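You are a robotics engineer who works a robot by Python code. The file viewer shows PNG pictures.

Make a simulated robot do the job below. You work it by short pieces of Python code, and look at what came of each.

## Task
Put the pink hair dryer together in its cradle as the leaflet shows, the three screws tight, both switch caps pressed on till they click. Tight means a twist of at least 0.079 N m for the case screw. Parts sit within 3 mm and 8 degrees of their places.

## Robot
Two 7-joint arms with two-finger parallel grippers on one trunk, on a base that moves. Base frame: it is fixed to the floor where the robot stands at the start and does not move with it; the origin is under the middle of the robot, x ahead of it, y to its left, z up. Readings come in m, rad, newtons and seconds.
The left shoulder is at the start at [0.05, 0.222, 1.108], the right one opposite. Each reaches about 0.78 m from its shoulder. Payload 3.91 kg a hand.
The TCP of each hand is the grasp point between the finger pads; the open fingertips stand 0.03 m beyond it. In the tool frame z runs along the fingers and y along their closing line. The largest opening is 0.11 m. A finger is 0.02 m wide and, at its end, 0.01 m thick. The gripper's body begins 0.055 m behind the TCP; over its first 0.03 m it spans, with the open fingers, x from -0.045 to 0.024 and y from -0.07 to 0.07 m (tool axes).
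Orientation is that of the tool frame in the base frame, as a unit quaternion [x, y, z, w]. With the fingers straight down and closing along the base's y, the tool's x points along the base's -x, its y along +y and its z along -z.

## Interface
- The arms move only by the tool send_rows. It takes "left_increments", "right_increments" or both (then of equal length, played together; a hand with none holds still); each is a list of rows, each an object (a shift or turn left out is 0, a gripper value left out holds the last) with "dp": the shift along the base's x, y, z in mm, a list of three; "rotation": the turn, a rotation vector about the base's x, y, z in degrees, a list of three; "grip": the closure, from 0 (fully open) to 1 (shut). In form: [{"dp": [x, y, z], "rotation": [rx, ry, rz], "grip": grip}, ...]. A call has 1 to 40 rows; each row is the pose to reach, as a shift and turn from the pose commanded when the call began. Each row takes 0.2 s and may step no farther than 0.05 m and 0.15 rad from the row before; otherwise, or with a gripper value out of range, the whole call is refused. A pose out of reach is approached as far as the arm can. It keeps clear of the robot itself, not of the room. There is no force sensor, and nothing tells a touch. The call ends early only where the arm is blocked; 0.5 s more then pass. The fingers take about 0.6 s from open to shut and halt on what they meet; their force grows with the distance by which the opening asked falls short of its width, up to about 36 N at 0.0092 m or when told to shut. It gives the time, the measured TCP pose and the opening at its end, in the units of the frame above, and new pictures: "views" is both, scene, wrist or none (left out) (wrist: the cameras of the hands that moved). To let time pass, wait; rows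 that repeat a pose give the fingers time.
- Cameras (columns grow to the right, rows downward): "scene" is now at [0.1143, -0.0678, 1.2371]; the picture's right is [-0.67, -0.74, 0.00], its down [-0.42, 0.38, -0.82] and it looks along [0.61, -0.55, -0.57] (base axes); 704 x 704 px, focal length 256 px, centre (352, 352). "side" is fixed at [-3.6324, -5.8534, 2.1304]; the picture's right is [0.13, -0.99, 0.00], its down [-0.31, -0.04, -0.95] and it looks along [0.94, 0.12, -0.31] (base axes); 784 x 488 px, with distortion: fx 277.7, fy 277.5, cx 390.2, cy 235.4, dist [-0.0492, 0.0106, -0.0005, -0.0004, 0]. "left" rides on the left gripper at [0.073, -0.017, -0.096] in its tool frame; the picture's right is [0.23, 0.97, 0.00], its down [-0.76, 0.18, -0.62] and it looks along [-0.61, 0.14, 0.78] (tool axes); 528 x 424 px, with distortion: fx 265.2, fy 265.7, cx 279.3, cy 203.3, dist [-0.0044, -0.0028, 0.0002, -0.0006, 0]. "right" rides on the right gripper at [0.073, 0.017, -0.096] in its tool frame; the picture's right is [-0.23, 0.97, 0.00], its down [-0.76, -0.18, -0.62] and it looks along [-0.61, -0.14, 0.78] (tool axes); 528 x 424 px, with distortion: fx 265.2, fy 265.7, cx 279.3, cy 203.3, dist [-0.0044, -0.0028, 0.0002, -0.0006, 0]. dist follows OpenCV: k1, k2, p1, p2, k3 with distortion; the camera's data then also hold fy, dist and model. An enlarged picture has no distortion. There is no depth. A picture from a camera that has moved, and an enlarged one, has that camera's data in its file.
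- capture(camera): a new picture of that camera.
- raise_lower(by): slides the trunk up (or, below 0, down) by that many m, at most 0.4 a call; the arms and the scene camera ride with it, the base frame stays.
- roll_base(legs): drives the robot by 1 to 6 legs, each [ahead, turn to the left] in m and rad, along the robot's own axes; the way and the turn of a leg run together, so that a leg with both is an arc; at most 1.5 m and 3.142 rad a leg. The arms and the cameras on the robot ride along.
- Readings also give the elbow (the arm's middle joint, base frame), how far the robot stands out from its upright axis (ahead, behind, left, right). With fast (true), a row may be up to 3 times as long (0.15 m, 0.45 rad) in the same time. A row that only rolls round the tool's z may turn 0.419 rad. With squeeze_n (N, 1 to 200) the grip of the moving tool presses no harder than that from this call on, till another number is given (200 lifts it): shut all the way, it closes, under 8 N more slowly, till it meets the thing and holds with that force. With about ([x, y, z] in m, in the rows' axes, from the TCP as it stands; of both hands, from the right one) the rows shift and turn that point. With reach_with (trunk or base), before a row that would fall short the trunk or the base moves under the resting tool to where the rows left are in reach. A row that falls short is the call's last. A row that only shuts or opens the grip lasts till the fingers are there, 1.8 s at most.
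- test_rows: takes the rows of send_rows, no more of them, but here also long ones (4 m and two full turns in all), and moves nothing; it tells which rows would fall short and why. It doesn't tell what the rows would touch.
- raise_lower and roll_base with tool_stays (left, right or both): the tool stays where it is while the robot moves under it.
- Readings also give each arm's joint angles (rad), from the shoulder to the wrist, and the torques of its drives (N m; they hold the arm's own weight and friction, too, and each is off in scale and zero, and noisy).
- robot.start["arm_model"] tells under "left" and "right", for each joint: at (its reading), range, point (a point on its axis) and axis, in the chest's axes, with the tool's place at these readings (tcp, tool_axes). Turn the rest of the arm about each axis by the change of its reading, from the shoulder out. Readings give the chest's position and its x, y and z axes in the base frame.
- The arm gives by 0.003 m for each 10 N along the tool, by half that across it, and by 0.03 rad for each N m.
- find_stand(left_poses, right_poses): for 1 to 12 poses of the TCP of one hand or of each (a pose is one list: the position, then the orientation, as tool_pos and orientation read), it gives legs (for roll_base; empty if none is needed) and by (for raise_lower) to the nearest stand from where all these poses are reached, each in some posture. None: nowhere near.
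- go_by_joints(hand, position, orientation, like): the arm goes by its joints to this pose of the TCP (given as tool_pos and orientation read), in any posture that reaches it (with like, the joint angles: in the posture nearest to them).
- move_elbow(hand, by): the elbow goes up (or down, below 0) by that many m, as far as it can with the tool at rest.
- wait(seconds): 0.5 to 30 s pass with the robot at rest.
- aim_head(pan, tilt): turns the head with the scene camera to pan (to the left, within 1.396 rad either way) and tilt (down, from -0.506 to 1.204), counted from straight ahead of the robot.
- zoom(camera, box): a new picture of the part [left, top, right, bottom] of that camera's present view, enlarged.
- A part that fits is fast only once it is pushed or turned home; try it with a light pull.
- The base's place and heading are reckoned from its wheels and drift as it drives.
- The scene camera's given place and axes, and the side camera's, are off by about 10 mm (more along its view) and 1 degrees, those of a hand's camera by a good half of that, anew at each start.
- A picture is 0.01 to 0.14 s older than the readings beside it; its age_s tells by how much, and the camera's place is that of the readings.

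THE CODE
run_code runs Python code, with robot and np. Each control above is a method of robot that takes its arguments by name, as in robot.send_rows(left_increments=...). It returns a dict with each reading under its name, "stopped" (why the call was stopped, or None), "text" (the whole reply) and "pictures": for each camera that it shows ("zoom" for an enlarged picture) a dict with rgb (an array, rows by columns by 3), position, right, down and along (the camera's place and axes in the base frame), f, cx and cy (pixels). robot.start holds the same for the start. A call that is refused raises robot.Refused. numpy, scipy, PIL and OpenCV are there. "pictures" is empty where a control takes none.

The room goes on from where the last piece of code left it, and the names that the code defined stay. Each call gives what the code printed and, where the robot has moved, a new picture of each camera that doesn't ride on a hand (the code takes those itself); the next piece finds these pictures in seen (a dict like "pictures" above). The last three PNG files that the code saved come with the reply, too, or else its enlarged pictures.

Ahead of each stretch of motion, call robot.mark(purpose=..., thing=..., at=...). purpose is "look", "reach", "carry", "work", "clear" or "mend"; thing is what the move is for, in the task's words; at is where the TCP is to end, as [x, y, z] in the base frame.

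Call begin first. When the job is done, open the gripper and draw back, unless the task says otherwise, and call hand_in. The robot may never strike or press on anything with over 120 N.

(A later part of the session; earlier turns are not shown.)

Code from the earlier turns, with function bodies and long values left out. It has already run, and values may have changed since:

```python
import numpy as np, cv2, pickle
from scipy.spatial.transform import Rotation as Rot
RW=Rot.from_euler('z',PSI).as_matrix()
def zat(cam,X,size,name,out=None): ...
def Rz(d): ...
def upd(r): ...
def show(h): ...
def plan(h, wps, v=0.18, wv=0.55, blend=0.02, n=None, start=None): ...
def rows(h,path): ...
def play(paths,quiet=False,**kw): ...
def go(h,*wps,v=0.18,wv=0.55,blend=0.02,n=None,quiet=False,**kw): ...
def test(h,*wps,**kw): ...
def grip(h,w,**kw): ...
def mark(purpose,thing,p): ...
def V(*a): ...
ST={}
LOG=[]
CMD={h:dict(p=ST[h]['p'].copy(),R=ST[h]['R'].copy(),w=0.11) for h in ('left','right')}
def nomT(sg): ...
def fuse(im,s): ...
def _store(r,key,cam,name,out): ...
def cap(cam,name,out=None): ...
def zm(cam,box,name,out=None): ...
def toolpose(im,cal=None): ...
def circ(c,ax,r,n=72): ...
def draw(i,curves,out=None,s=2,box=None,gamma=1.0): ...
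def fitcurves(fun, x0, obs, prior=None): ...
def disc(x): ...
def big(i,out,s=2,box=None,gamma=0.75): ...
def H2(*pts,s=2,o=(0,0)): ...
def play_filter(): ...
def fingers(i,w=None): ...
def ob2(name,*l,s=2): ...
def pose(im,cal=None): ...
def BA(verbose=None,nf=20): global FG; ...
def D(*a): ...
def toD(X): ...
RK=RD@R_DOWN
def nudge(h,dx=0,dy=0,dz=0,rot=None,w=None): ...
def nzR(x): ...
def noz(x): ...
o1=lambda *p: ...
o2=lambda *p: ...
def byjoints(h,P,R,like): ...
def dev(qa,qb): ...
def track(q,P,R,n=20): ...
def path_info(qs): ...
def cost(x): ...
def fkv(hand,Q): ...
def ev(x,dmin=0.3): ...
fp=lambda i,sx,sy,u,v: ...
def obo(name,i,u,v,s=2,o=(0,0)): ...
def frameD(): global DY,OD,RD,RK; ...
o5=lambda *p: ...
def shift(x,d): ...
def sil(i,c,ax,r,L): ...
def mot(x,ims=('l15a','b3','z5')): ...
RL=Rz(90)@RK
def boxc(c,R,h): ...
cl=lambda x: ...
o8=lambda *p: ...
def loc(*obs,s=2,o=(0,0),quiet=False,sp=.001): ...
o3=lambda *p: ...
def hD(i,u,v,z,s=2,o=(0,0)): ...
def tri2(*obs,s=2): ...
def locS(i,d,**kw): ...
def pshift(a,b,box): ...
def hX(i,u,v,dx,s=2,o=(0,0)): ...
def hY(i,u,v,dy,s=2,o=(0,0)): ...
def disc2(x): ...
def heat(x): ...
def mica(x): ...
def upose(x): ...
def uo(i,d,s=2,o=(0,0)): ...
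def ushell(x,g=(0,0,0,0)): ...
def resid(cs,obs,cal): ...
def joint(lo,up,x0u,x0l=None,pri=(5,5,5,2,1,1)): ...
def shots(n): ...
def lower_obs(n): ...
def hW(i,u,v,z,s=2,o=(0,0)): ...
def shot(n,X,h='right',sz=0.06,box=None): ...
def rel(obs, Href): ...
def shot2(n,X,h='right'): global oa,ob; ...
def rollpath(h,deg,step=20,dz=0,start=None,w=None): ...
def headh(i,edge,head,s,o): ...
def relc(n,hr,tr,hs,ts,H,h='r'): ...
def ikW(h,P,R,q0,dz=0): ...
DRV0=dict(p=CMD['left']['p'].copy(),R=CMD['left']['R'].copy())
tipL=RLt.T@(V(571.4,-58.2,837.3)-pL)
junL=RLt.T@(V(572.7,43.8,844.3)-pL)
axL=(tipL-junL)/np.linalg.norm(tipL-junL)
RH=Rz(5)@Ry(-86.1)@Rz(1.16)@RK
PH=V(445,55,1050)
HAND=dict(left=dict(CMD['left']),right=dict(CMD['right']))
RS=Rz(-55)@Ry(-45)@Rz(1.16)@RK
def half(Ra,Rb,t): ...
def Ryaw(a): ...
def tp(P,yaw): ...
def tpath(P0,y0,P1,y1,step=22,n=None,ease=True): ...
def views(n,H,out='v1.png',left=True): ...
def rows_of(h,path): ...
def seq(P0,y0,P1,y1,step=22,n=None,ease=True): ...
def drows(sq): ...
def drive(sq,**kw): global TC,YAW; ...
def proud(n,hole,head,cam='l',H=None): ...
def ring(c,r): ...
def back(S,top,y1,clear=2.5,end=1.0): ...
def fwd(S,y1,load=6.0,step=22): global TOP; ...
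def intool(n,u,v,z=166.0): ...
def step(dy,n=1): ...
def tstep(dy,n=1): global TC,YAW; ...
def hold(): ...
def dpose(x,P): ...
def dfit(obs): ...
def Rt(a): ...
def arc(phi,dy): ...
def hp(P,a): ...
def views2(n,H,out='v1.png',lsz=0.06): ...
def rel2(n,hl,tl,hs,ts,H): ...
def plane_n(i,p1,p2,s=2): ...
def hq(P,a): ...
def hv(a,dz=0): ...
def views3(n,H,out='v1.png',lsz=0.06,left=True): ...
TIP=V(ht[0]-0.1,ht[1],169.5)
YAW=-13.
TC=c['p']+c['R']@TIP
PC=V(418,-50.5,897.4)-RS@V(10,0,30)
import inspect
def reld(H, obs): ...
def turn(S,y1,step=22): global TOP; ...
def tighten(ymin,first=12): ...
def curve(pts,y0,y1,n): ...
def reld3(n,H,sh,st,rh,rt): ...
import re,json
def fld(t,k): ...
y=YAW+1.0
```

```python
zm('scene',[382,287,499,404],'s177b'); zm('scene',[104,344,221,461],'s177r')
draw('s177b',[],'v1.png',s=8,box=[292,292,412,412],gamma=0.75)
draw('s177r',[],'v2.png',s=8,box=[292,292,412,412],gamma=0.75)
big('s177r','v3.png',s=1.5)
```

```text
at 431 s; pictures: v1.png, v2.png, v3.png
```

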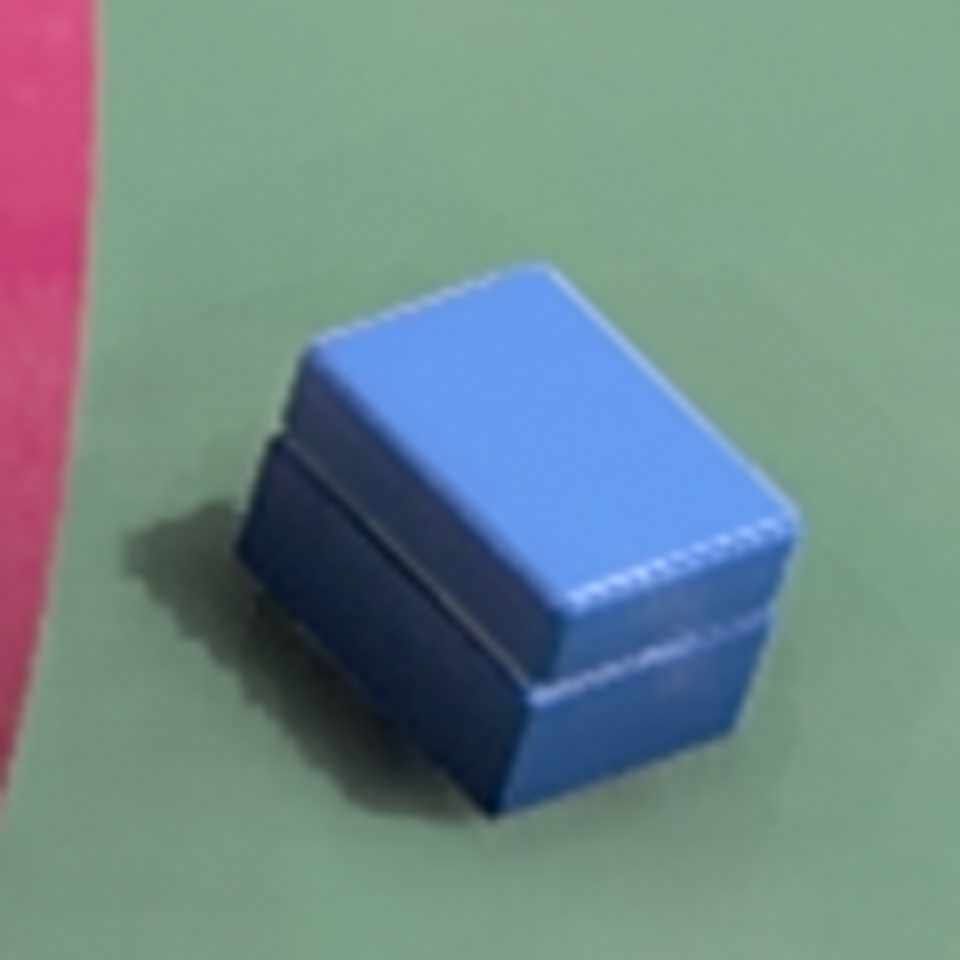

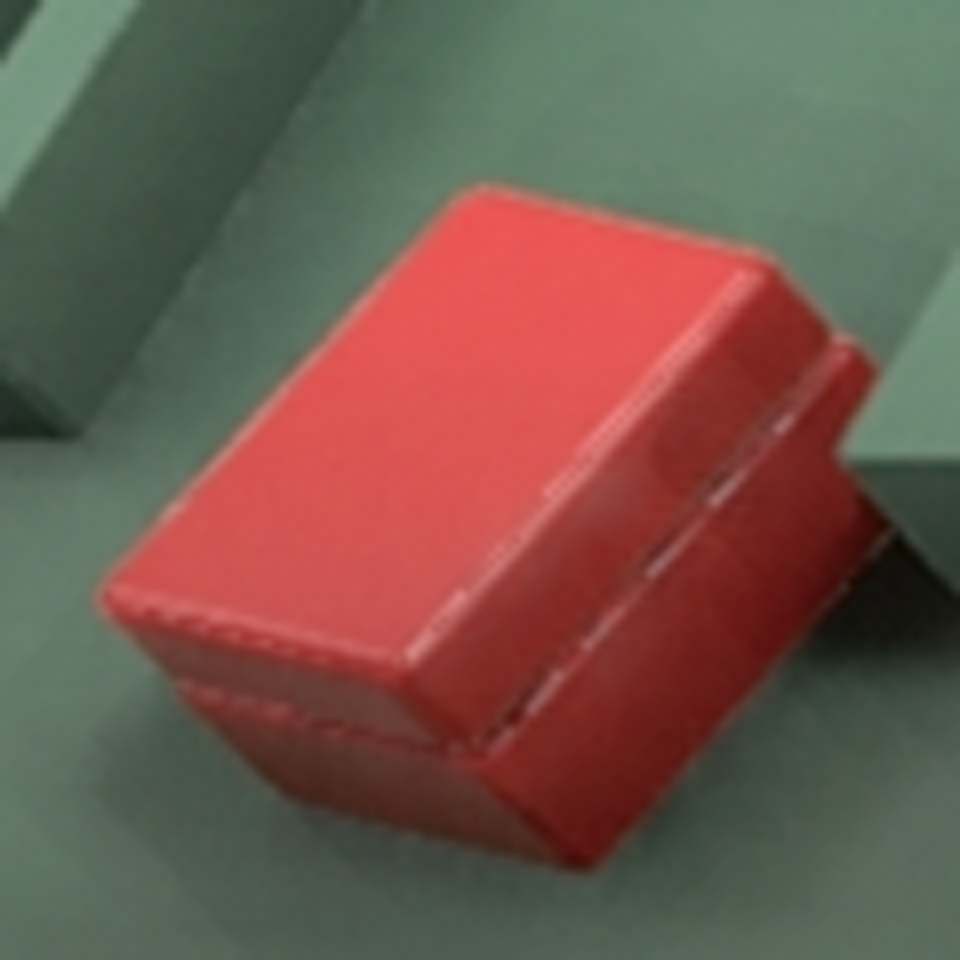

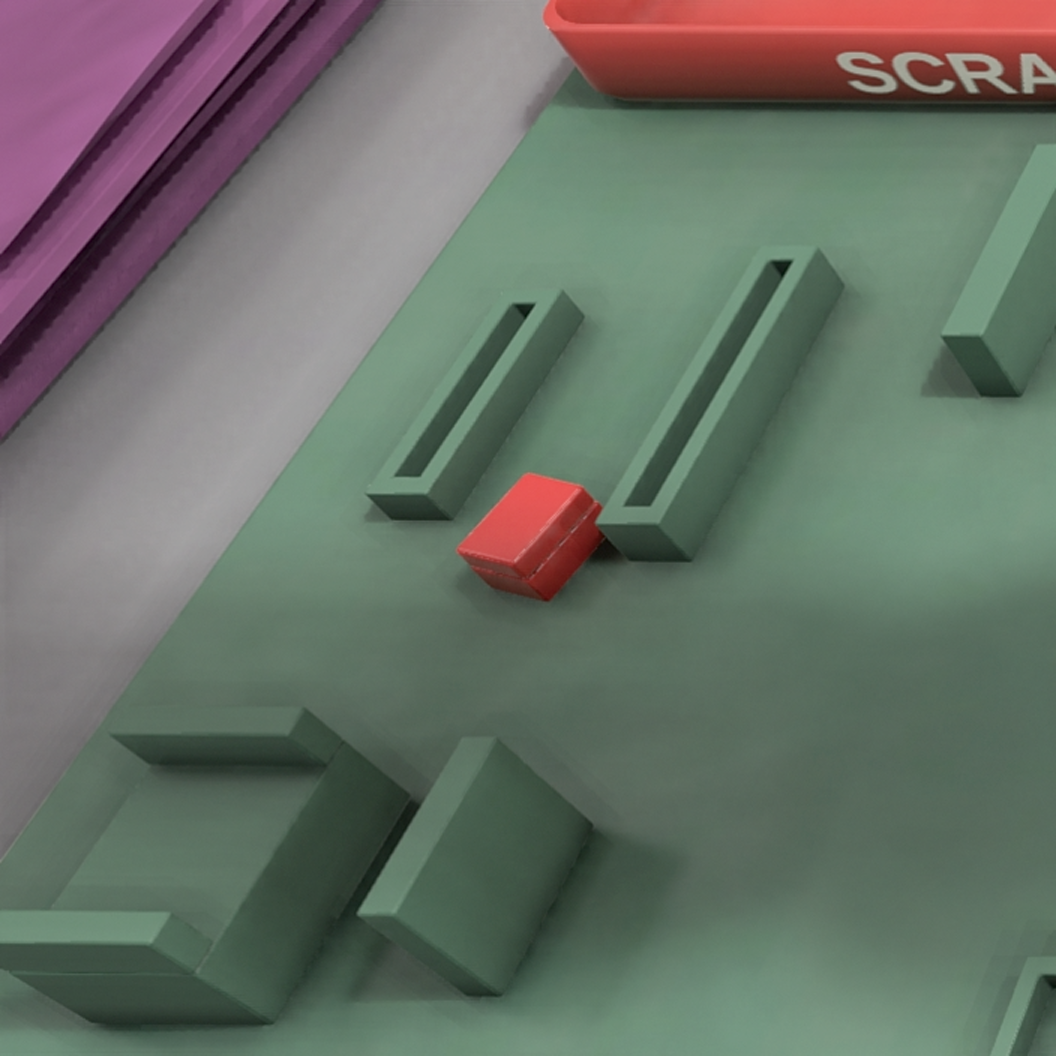

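```python
def capc(x):  # x,y,zbottom,yaw(long axis from +x), L,W,H (mm)
    R=Rz(x[3]); c=np.array(x[:3])
    s=[(1,1),(1,-1),(-1,-1),(-1,1)]
    top=[(c+R@np.array([a*x[4]/2,b*x[5]/2,x[6]]))/1e3 for a,b in s]; bot=[(c+R@np.array([a*x[4]/2,b*x[5]/2,0]))/1e3 for a,b in s]
    return top+bot+[np.array(top+top[:1]),np.array(bot+bot[:1])]
h8=lambda u,v,o=(292,292),s=8:[tuple(H2((u,v),s=s,o=o)[0])]
obsB=[('s177b',0,h8(303,345)),('s177b',1,h8(538,254)),('s177b',2,h8(806,522)),('s177b',3,h8(565,612)),('s177b',4,h8(235,552)),('s177b',7,h8(495,822)),('s177b',6,h8(735,735))]
XB=fitcurves(capc,[495,-170,832.5,35,18,13,10],obsB,prior=[100,100,0.01,100,10,10,10]); print(XB.round(1))
obsR=[('s177r',0,h8(478,178)),('s177r',1,h8(772,255)),('s177r',2,h8(405,672)),('s177r',3,h8(95,600)),('s177r',7,h8(285,797)),('s177r',6,h8(592,877))]
XR=fitcurves(capc,[360,325,832.5,-15,18,13,10],obsR,prior=[100,100,0.01,100,10,10,10]); print(XR.round(1))
# holders
for n,(u,v) in dict(a_nl=(366,495),a_nr=(429,494),a_fr=(562,289),b_nl=(595,524),b_nr=(658,524),b_fl=(760,248)).items():
    print(n,[hW('s177r',u,v,z,s=1.5).round(1) for z in (838.5,840.5)])
for n,(u,v) in dict(a_nr=(452,520),b_nr=(693,561),b_nl=(630,561),c=(592,825),c2=(500,995)).items(): print(n,hW('s177r',u,v,832.5,s=1.5).round(1))
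print('c top',[hW('s177r',u,v,850,s=1.5).round(1) for u,v in [(462,738),(497,738),(360,915)]])
```

```text
res [-0.2 -0.3  0.1  0.5  0.4  0.2  0.3 -0.1 -0.2  0.1 -0.1 -0.1 -0.4 -0.2  0.1 -0.1  0.  -0.1 -0.  -0.1  0.2]
sd [0.27 0.17 0.01 0.85 0.3  0.31 0.34]
[ 503.1 -176.4  832.5   23.9   17.7   12.4   12.5]
res [-0.3  0.4  0.6 -0.2 -0.6  0.6 -0.4  0.1  0.7 -0.1  0.1 -0.7  0.1 -0.   0.   0.  -0.  -0.1  0.2]
sd [0.22 0.26 0.01 0.8  0.24 0.29 0.34]
[374.2 322.1 832.5 -14.5  17.6  12.5  12.4]
a_nl [array([383.8, 359.3, 838.5]), array([382.4, 357.4, 840.5])]
a_nr [array([383.9, 347.5, 838.5]), array([382.5, 345.6, 840.5])]
a_fr [array([433.3, 347. , 838.5]), array([431.7, 345.2, 840.5])]
b_nl [array([376.8, 312.8, 838.5]), array([375.5, 311.1, 840.5])]
b_nr [array([376.7, 301. , 838.5]), array([375.4, 299.4, 840.5])]
b_fl [array([443.7, 311.3, 838.5]), array([442.1, 309.6, 840.5])]
a_nr [382.  345.5 832.5]
b_nr [372.4 295.4 832.5]
b_nl [372.6 307.3 832.5]
c [320.  288.7 832.5]
c2 [290.7 289.4 832.5]
c top [array([327.1, 305. , 850. ]), array([327. , 299.1, 850. ]), array([296.4, 305. , 850. ])]
at 431 s; pictures: none, as the robot has not moved
```

```python
print('barrel rear', hW('s176b',1040,300,922).round(1), hW('s176b',1000,118,913).round(1), hW('s176b',1017,543,882).round(1))
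zm('scene',[490,240,607,357],'s177l'); draw('s177l',[],'v1.png',s=4,box=[170,200,520,480],gamma=1.0)
# gripper body model over the left hand, as seen now
pL,RLm=ST['left']['p'],ST['left']['R']
def bx(x0,x1,y,z0,z1):
    P=lambda x,y,z:pL+RLm@V(x,y,z)
    a=[P(x0,-y,z0),P(x1,-y,z0),P(x1,y,z0),P(x0,y,z0),P(x0,-y,z0),P(x0,-y,z1),P(x1,-y,z1),P(x1,y,z1),P(x0,y,z1),P(x0,-y,z1)]
    return np.array(a)
draw('s176b',[bx(-24,24,52,-55,-105),bx(-45,-24,22,-62,-110)],'v2.png',s=2,gamma=0.7)
```

```text
barrel rear [ 455.1 -129.   922. ] [ 510.3 -136.9  913. ] [ 443.6 -131.6  882. ]
at 431 s; pictures: v1.png, v2.png
```

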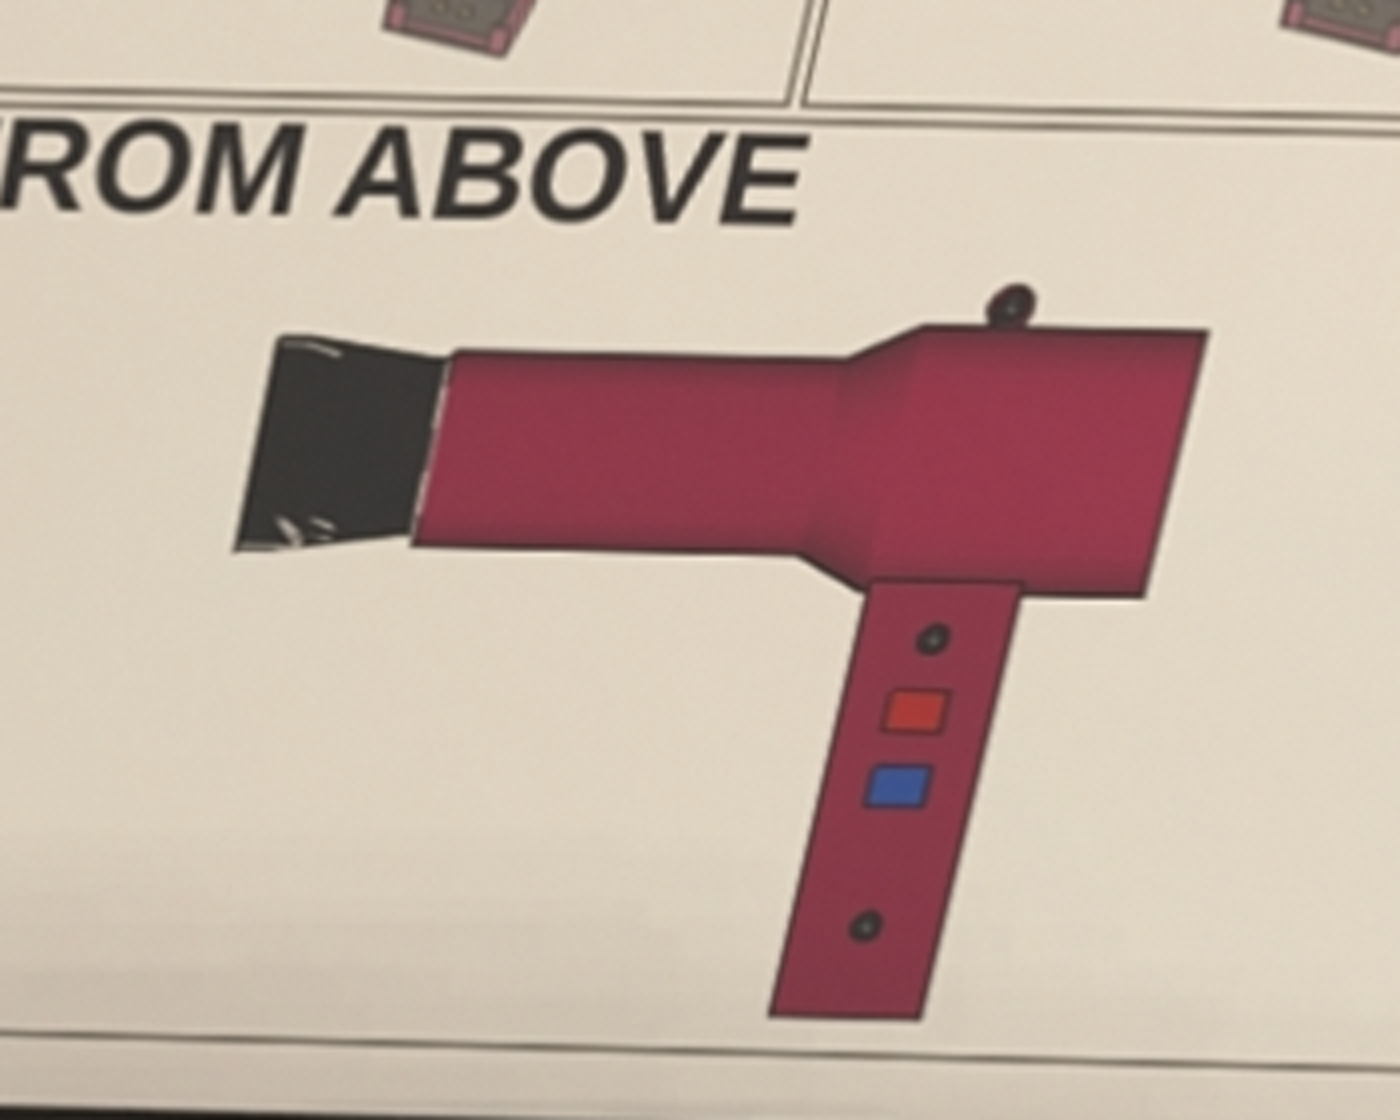

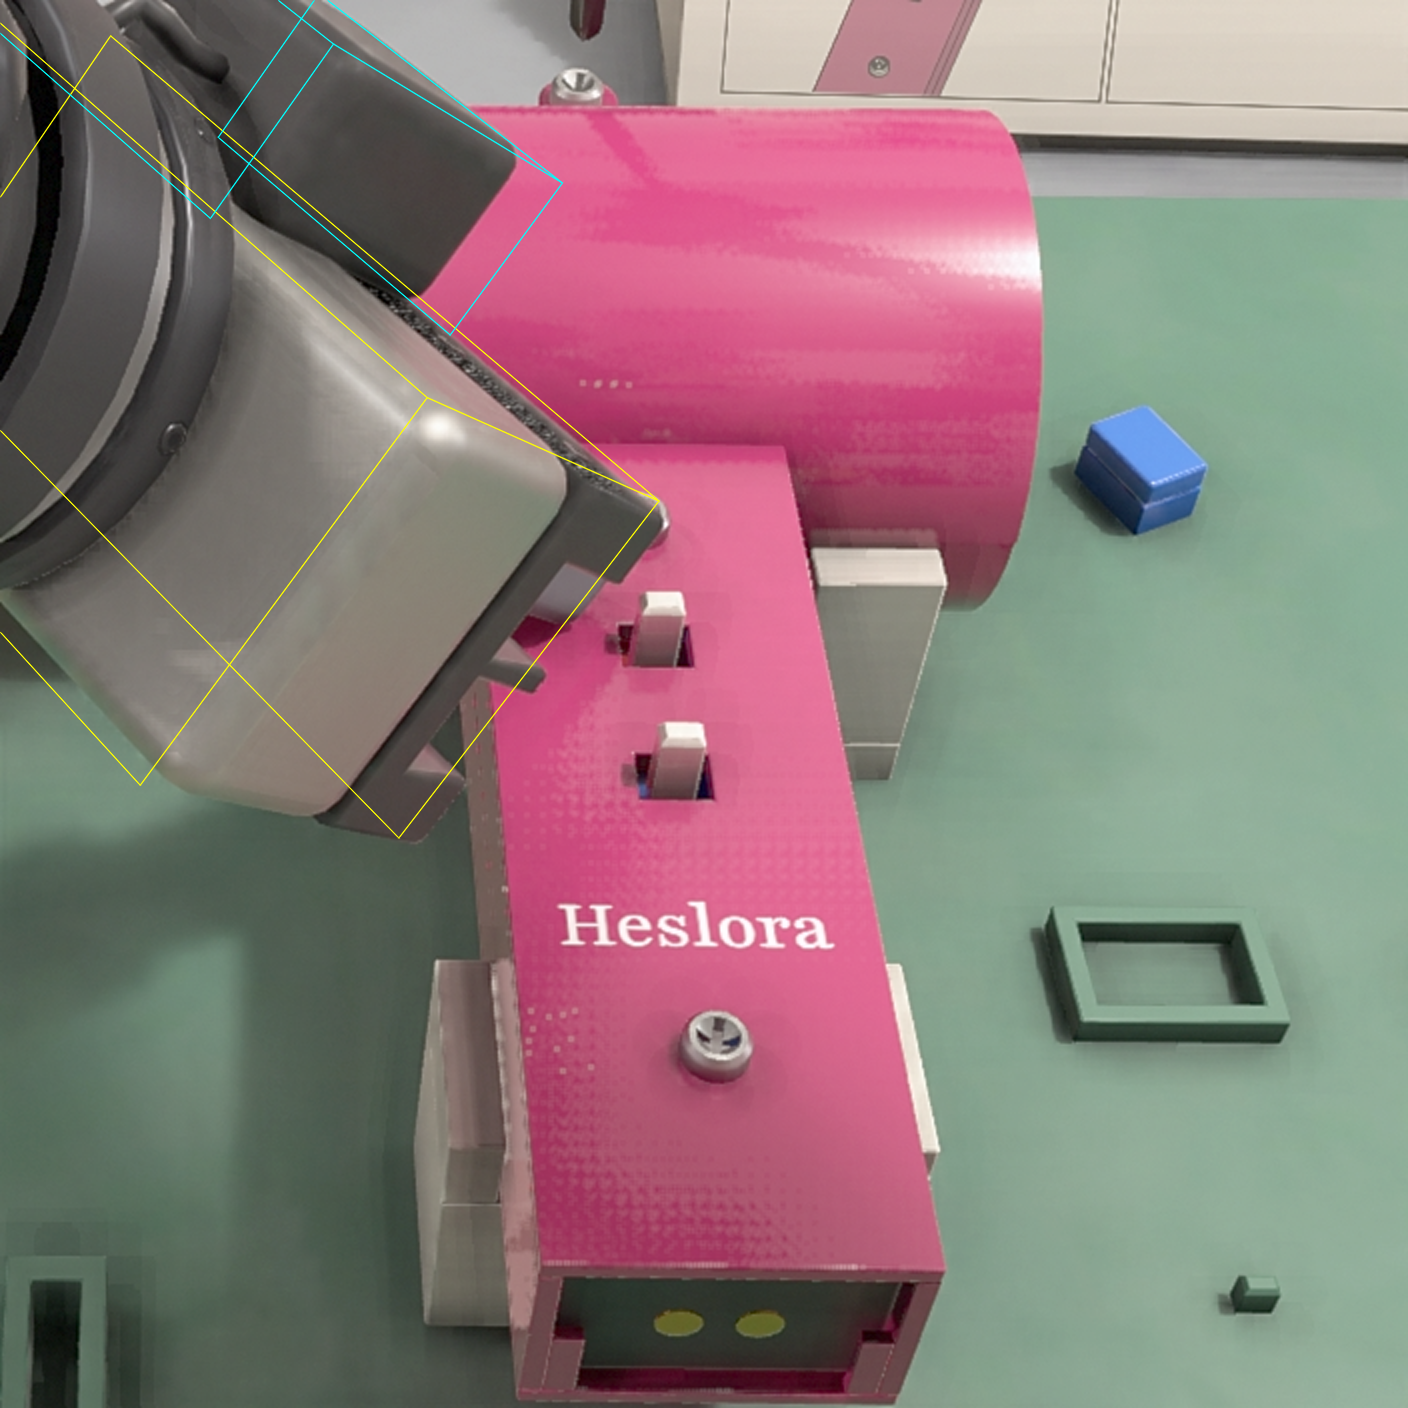

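```python
PH2=V(445,55,1055); RG2=Ryaw(-270)
pl=plan('left',[(PC+V(-1,2,12),RS,0.0),(V(412,-15,968),half(RS,RH,0.2),0.0),(V(432,35,1025),half(RS,RH,0.7),0.05),(PH2,RH,0.06)],v=0.12)
c=CMD['right']
pr=plan('right',[(c['p']+V(0,0,22),c['R'],0.0),(V(530,-20,1112),Ryaw(-290),0.0),(V(512,48,1106),Ryaw(-272),0.0),(V(495,56.2,1102),RG2,0.0),(V(466,56.2,1102),RG2,0.0)],v=0.09,n=len(pl)+4)
print(len(pl),len(pr))
for i,b in enumerate(pr):
    a=pl[min(i,len(pl)-1)]
    print(i,(a['p']*1e3).round(),((a['p']+a['R']@V(0,0,30))*1e3).round(),round(a['w'],3),'|',(b['p']*1e3).round(),((b['p']+b['R']@TIP)*1e3).round())
plx=pl+[pl[-1]]*(len(pr)-len(pl))
print(robot.test_rows(left_increments=rows_of('left',plx),right_increments=rows_of('right',pr))['text'])
```

```text
14 18
0 [410. -38. 928.] [422. -55. 907.] 0.0 | [ 535.  -69. 1082.] [535. -71. 913.]
1 [410. -33. 942.] [423. -50. 921.] 0.0 | [ 535.  -68. 1090.] [535. -70. 921.]
2 [411. -24. 956.] [427. -40. 937.] 0.0 | [ 535.  -63. 1099.] [534. -65. 929.]
3 [413. -14. 969.] [431. -30. 951.] 0.001 | [ 534.  -55. 1104.] [533. -57. 934.]
4 [416.  -5. 979.] [437. -19. 963.] 0.01 | [ 533.  -44. 1107.] [532. -46. 937.]
5 [419.   4. 989.] [442.  -9. 974.] 0.019 | [ 531.  -32. 1109.] [531. -34. 940.]
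6 [423.  12. 999.] [448.   1. 986.] 0.027 | [ 529.  -21. 1110.] [529. -23. 941.]
7 [ 426.   21. 1009.] [453.  12. 998.] 0.036 | [ 527.   -9. 1111.] [527. -11. 941.]
8 [ 430.   30. 1019.] [ 458.   23. 1010.] 0.045 | [ 524.    2. 1110.] [524.   0. 941.]
9 [ 434.   37. 1029.] [ 462.   33. 1021.] 0.051 | [ 521.   14. 1109.] [521.  12. 940.]
10 [ 437.   43. 1037.] [ 467.   41. 1032.] 0.054 | [ 518.   25. 1108.] [519.  24. 938.]
11 [ 441.   49. 1046.] [ 471.   49. 1042.] 0.057 | [ 514.   36. 1107.] [515.  35. 937.]
12 [ 444.   54. 1053.] [ 474.   56. 1050.] 0.059 | [ 509.   46. 1105.] [509.  44. 936.]
13 [ 445.   55. 1055.] [ 475.   58. 1053.] 0.06 | [ 500.   52. 1104.] [501.  50. 934.]
14 [ 445.   55. 1055.] [ 475.   58. 1053.] 0.06 | [ 490.   55. 1103.] [490.  53. 933.]
15 [ 445.   55. 1055.] [ 475.   58. 1053.] 0.06 | [ 478.   56. 1102.] [479.  54. 933.]
16 [ 445.   55. 1055.] [ 475.   58. 1053.] 0.06 | [ 469.   56. 1102.] [470.  54. 932.]
17 [ 445.   55. 1055.] [ 475.   58. 1053.] 0.06 | [ 466.   56. 1102.] [467.  54. 932.]
every row is in reach
at 431 s; pictures: scene, side
```

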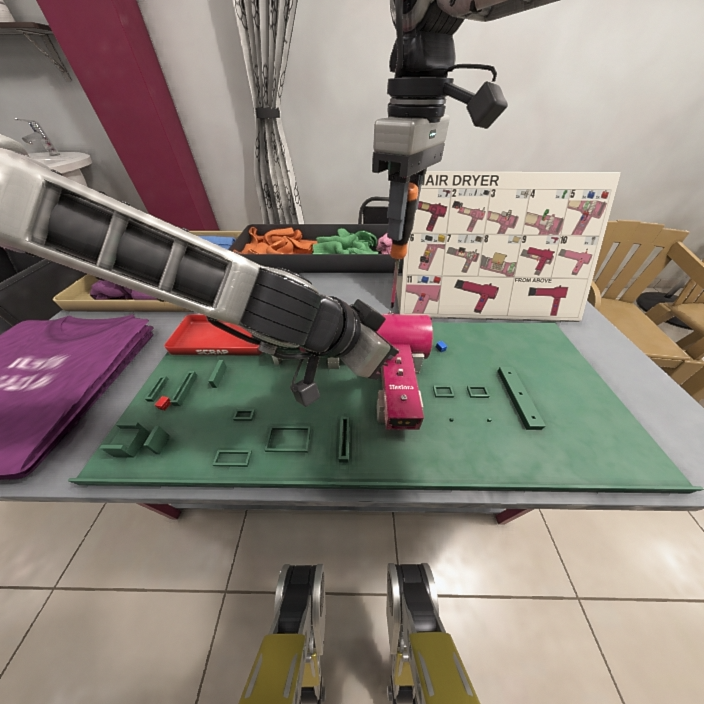

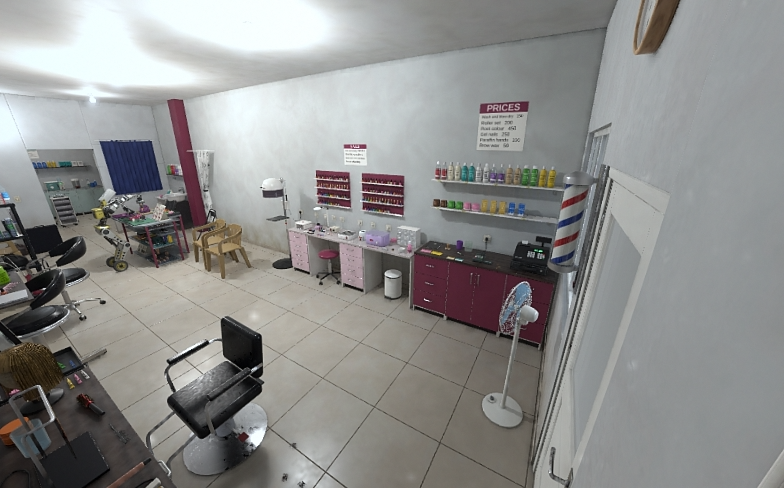

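```python
pr=plan('right',[(c['p']+V(0,0,22),c['R'],0.0),(V(530,-20,1112),Ryaw(-290),0.0),(V(512,50,1106),Ryaw(-272),0.0),(V(495,57.7,1102),RG2,0.0),(V(465.3,57.7,1102),RG2,0.0)],v=0.09,n=len(pl)+4)
mark('carry','screwdriver, into the left hand to be put back',V(465.3,57.7,1102))
r=play({'left':pl,'right':pr}); YAW=-270
cap('left','l178'); big('l178','v1.png',s=2)
zm('scene',[240,130,400,290],'s178'); big('s178','v2.png',s=1.5)
zm('scene',[240,290,357,407],'s178n')
```

```text
left t 435.3 p [ 446.1   54.6 1054.3] err [ 1.1 -0.4 -0.7] rerr [-0.14  0.18 -0.3 ] w 60.5 q [ 2.    0.24 -2.08  2.29 -2.76  1.89 -0.94] chest [   0.1    0.6 1108.3]
right t 435.3 p [ 464.    56.9 1103.4] err [-1.3 -0.8  1.4] rerr [ 0.   0.  -0.1] w 29.0 q [ 2.26 -0.13 -2.07  1.   -0.7   1.54  2.5 ] chest [   0.1    0.6 1108.3]
at 435 s; pictures: scene, side, v1.png, v2.png
```

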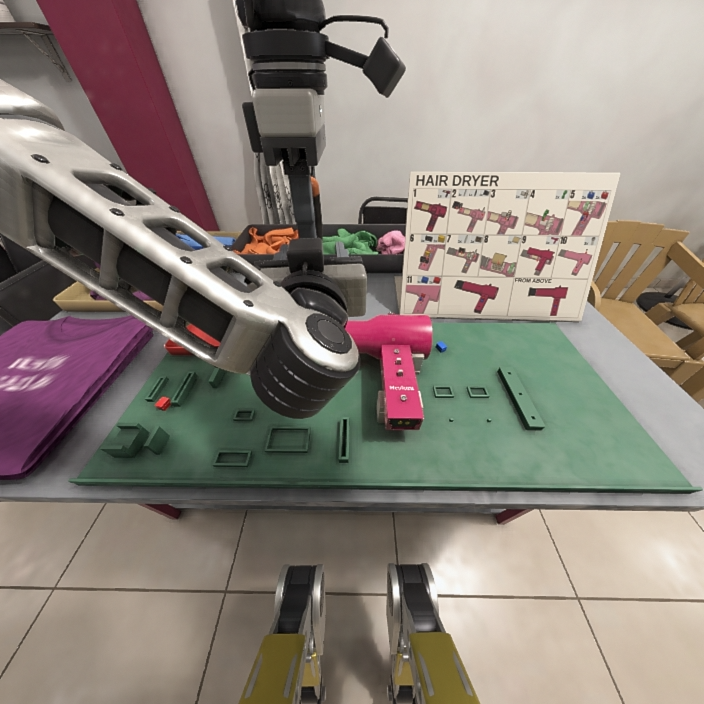

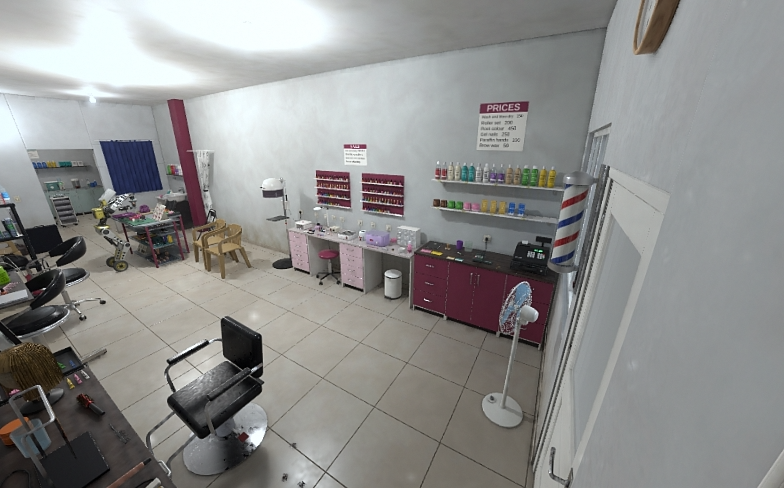

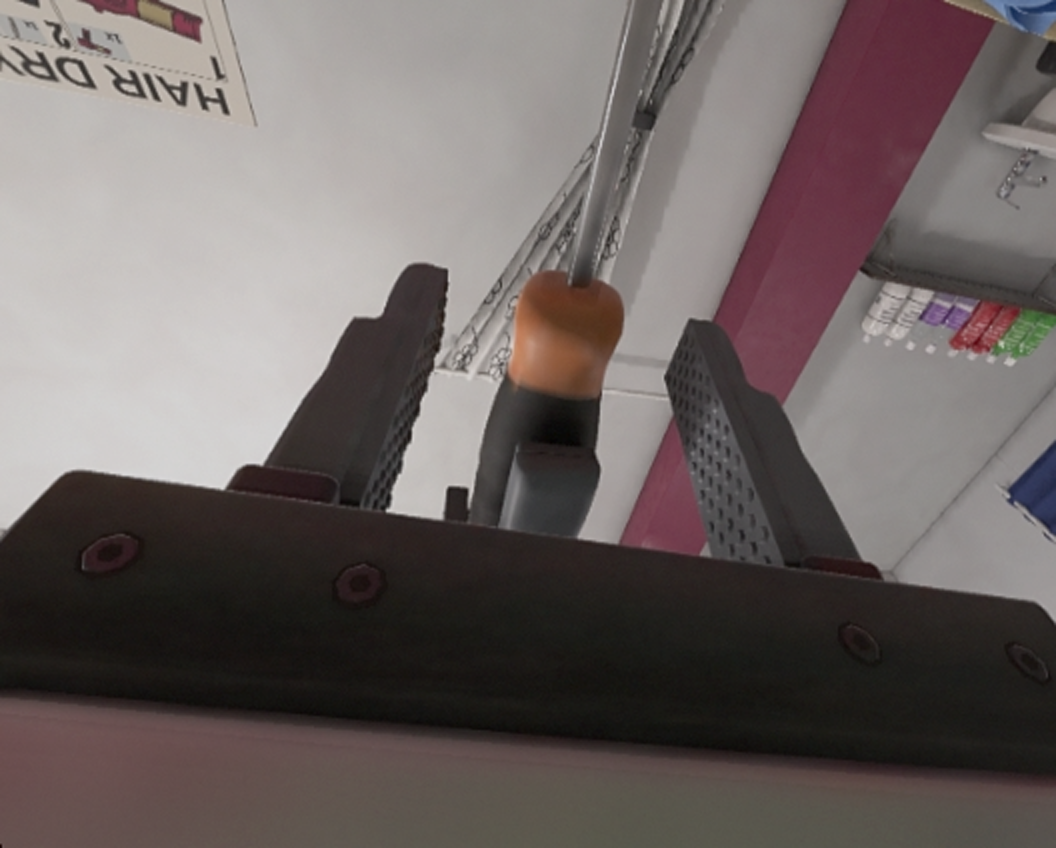

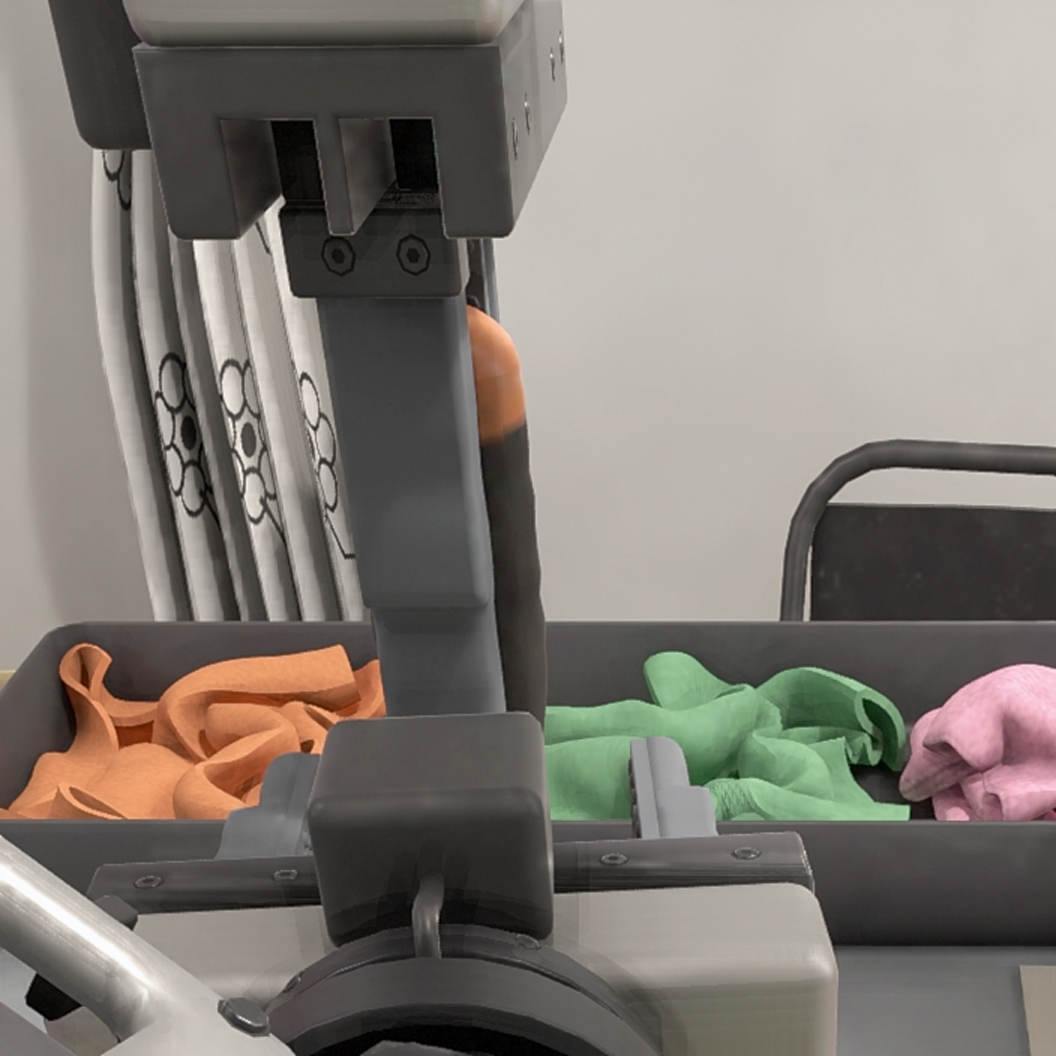

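```python
mark('reach','screwdriver, taken by the left hand',PH2)
r=grip('left',0.0,squeeze_n=30)
print(ST['left']['w'])
if 0.022<ST['left']['w']<0.031:
    mark('clear','screwdriver, let go by the right hand',CMD['right']['p'])
    r=grip('right',0.046)
    cap('left','l179'); big('l179','v1.png',s=2)
```

```text
left t 436.8 p [ 446.2   54.1 1054.1] err [ 1.2 -0.9 -0.9] rerr [-0.19  0.08  0.12] w 26.1 q [ 1.99  0.23 -2.07  2.28 -2.76  1.9  -0.94] chest [   0.1    0.5 1108.3]
0.0261
right t 437.4 p [ 464.2   56.8 1103.4] err [-1.1 -0.9  1.4] rerr [0.   0.   0.06] w 45.7 q [ 2.26 -0.13 -2.07  1.   -0.7   1.54  2.5 ] chest [   0.1    0.5 1108.3]
at 437 s; pictures: scene, side, v1.png
```

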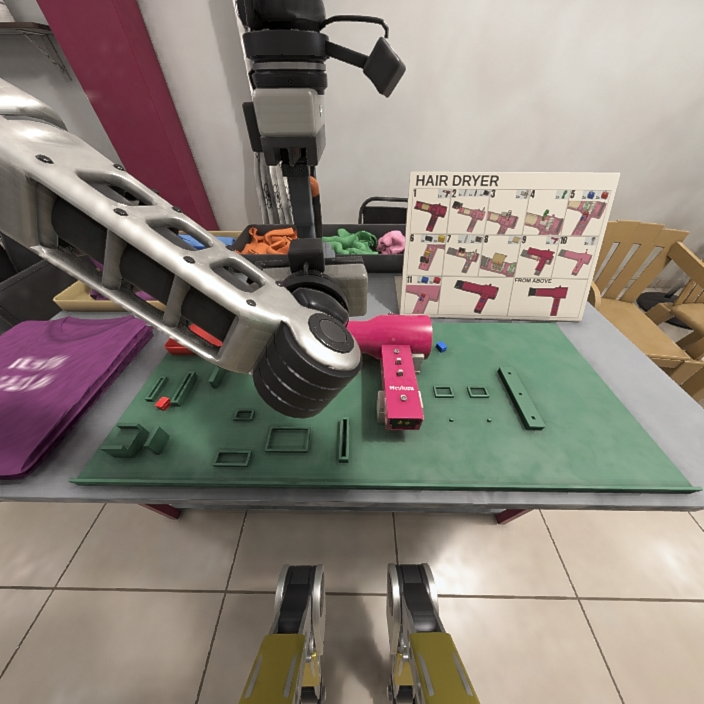

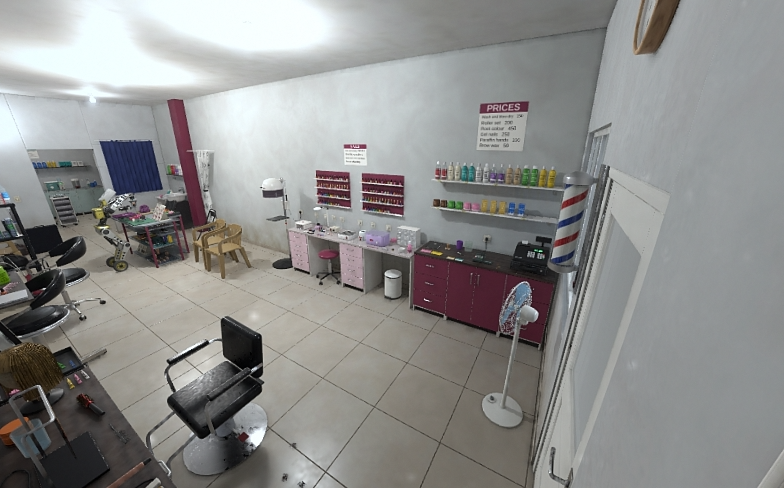

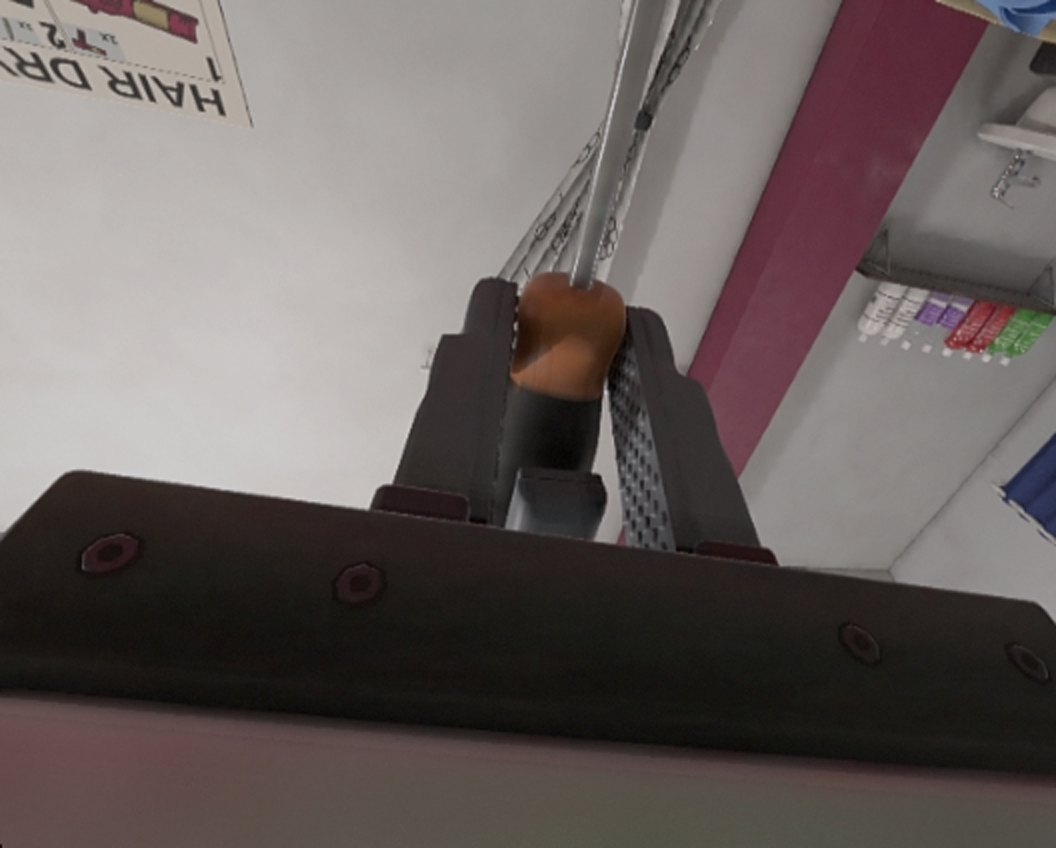

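```python
YB=XB[3]-270; RB=Ryaw(YB); PB=V(XB[0],XB[1],865.0)
print(YB,RB.round(3))
pr=plan('right',[(V(465.5,5,1102),RG2,0.046),(V(485,-110,1035),half(RG2,RB,0.7),0.04),(PB+V(0,0,95),RB,0.034),(PB+V(0,0,28),RB,0.034)],v=0.17)
pl=plan('left',[(V(505,60,1050),half(RH,RL,0.5),0.0),(V(562,64,1015),RL,0.0),(V(572,62,915),RL,0.0),(V(573,61.5,872),RL,0.0)],v=0.16,wv=0.6)
pl=[dict(CMD['left'])]*3+pl+[dict(p=V(573,61.5,867.5),R=RL,w=0.0),dict(p=V(573,61.5,864.8),R=RL,w=0.0)]
print(len(pl),len(pr))
tipL2=ST['left']['R'].T@(ST['right']['p']+ST['right']['R']@TIP-ST['left']['p']); print(tipL2*1e3)
N=max(len(pl),len(pr))
for i in range(N):
    a=pl[min(i,len(pl)-1)]; b=pr[min(i,len(pr)-1)]
    print(i,(a['p']*1e3).round(),'tip',((a['p']+a['R']@tipL2)*1e3).round(),'butt',((a['p']+a['R']@(tipL2-0.2067*axL))*1e3).round(),'|',(b['p']*1e3).round(),round(b['w'],3))
pad=lambda p,N:p+[p[-1]]*(N-len(p))
print(robot.test_rows(left_increments=rows_of('left',pad(pl,N)),right_increments=rows_of('right',pad(pr,N)))['text'])
```

```text
-246.09280928246525 [[ 0.404 -0.915  0.   ]
 [-0.915 -0.404  0.   ]
 [ 0.     0.    -1.   ]]
29 13
[118.404   -0.713   27.0492]
0 [ 445.   55. 1055.] tip [464.  56. 935.] butt [ 464.   57. 1142.] | [ 465.   50. 1102.] 0.046
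1 [ 445.   55. 1055.] tip [464.  56. 935.] butt [ 464.   57. 1142.] | [ 465.   25. 1102.] 0.046
2 [ 445.   55. 1055.] tip [464.  56. 935.] butt [ 464.   57. 1142.] | [ 467.   -5. 1096.] 0.045
3 [ 447.   55. 1055.] tip [464.  54. 935.] butt [ 467.   59. 1141.] | [ 472.  -33. 1080.] 0.044
4 [ 452.   56. 1054.] tip [463.  49. 934.] butt [ 476.   65. 1139.] | [ 477.  -61. 1064.] 0.043
5 [ 459.   56. 1054.] tip [463.  42. 933.] butt [ 487.   73. 1136.] | [ 481.  -88. 1048.] 0.041
6 [ 466.   57. 1053.] tip [464.  35. 934.] butt [ 498.   81. 1132.] | [ 486. -114. 1029.] 0.04
7 [ 473.   57. 1053.] tip [465.  27. 935.] butt [ 508.   89. 1128.] | [ 492. -136. 1006.] 0.038
8 [ 480.   58. 1052.] tip [467.  19. 938.] butt [ 517.   97. 1122.] | [ 498. -157.  982.] 0.036
9 [ 487.   58. 1052.] tip [469.  11. 941.] butt [ 525.  105. 1116.] | [ 502. -174.  957.] 0.034
10 [ 493.   59. 1051.] tip [473.   3. 945.] butt [ 533.  113. 1110.] | [ 503. -176.  925.] 0.034
11 [ 500.   60. 1050.] tip [477.  -5. 950.] butt [ 539.  120. 1103.] | [ 503. -176.  901.] 0.034
12 [ 507.   60. 1049.] tip [483. -13. 955.] butt [ 545.  126. 1094.] | [ 503. -176.  893.] 0.034
13 [ 514.   61. 1045.] tip [489. -20. 958.] butt [ 550.  132. 1083.] | [ 503. -176.  893.] 0.034
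14 [ 520.   61. 1041.] tip [495. -27. 961.] butt [ 554.  137. 1072.] | [ 503. -176.  893.] 0.034
15 [ 527.   62. 1037.] tip [503. -34. 965.] butt [ 557.  142. 1061.] | [ 503. -176.  893.] 0.034
16 [ 534.   62. 1032.] tip [512. -39. 969.] butt [ 559.  145. 1049.] | [ 503. -176.  893.] 0.034
17 [ 540.   62. 1028.] tip [522. -44. 973.] butt [ 561.  148. 1038.] | [ 503. -176.  893.] 0.034
18 [ 547.   63. 1024.] tip [533. -48. 978.] butt [ 562.  150. 1027.] | [ 503. -176.  893.] 0.034
19 [ 553.   63. 1020.] tip [544. -52. 982.] butt [ 563.  152. 1016.] | [ 503. -176.  893.] 0.034
20 [ 560.   64. 1015.] tip [556. -54. 986.] butt [ 563.  152. 1004.] | [ 503. -176.  893.] 0.034
21 [564.  64. 994.] tip [562. -55. 967.] butt [565. 151. 981.] | [ 503. -176.  893.] 0.034
22 [567.  63. 964.] tip [566. -55. 937.] butt [568. 151. 951.] | [ 503. -176.  893.] 0.034
23 [570.  62. 933.] tip [569. -56. 906.] butt [571. 150. 920.] | [ 503. -176.  893.] 0.034
24 [572.  62. 903.] tip [571. -57. 876.] butt [573. 150. 890.] | [ 503. -176.  893.] 0.034
25 [573.  62. 880.] tip [571. -57. 853.] butt [574. 149. 867.] | [ 503. -176.  893.] 0.034
26 [573.  62. 872.] tip [571. -57. 845.] butt [574. 149. 859.] | [ 503. -176.  893.] 0.034
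27 [573.  62. 868.] tip [571. -57. 840.] butt [574. 149. 855.] | [ 503. -176.  893.] 0.034
28 [573.  62. 865.] tip [571. -57. 838.] butt [574. 149. 852.] | [ 503. -176.  893.] 0.034
every row is in reach
at 437 s; pictures: scene, side
```

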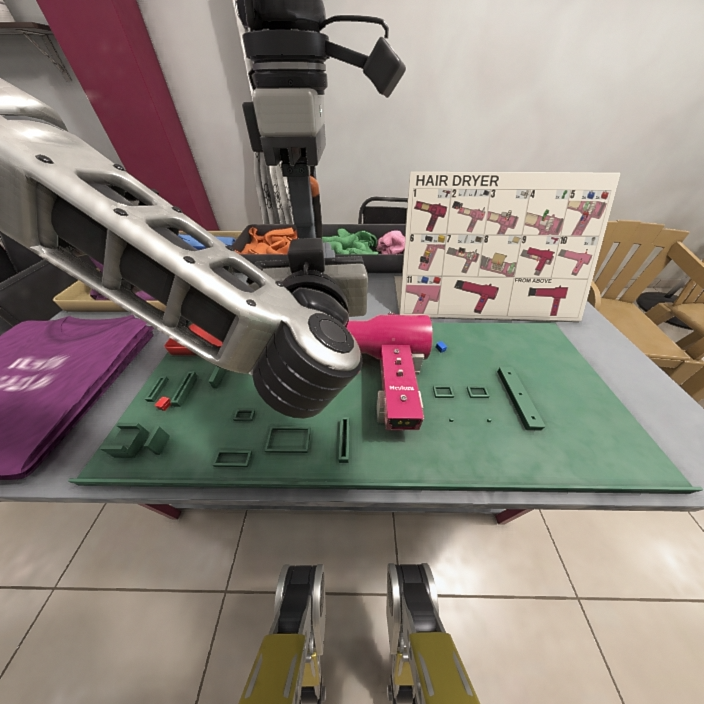

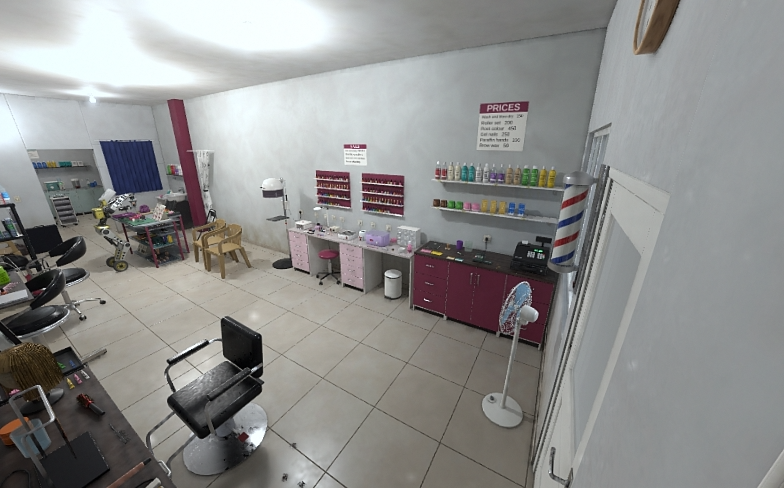

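```python
mark('carry','screwdriver back to its place (right hand goes on to the blue switch cap)',V(573,61.5,864.8))
r=play({'left':pl,'right':pr})
cap('left','l180'); big('l180','v1.png',s=2)
cap('right','r180'); draw('r180',capc(XB)[8:]+fingers('r180'),'v2.png',s=2,gamma=0.8)
zat('right',V(XB[0],XB[1],840),0.05,'r180z'); draw('r180z',capc(XB)[8:]+fingers('r180z'),'v3.png',s=2,gamma=0.8)
```

```text
left t 443.4 p [573.6  61.3 865.5] err [ 0.6 -0.2  0.7] rerr [ 0.    0.   -0.11] w 25.8 q [ 1.5   0.12 -1.65  0.85 -1.57  1.46 -0.86] chest [   0.5    2.  1109.6]
right t 443.4 p [ 502.1 -177.5  892.3] err [-1.  -1.2 -0.7] rerr [0.   0.   0.13] w 34.5 q [ 1.93  0.52 -2.21  1.5  -1.2   1.16  1.95] chest [   0.5    2.  1109.6]
at 443 s; pictures: scene, side, v1.png, v2.png, v3.png
```

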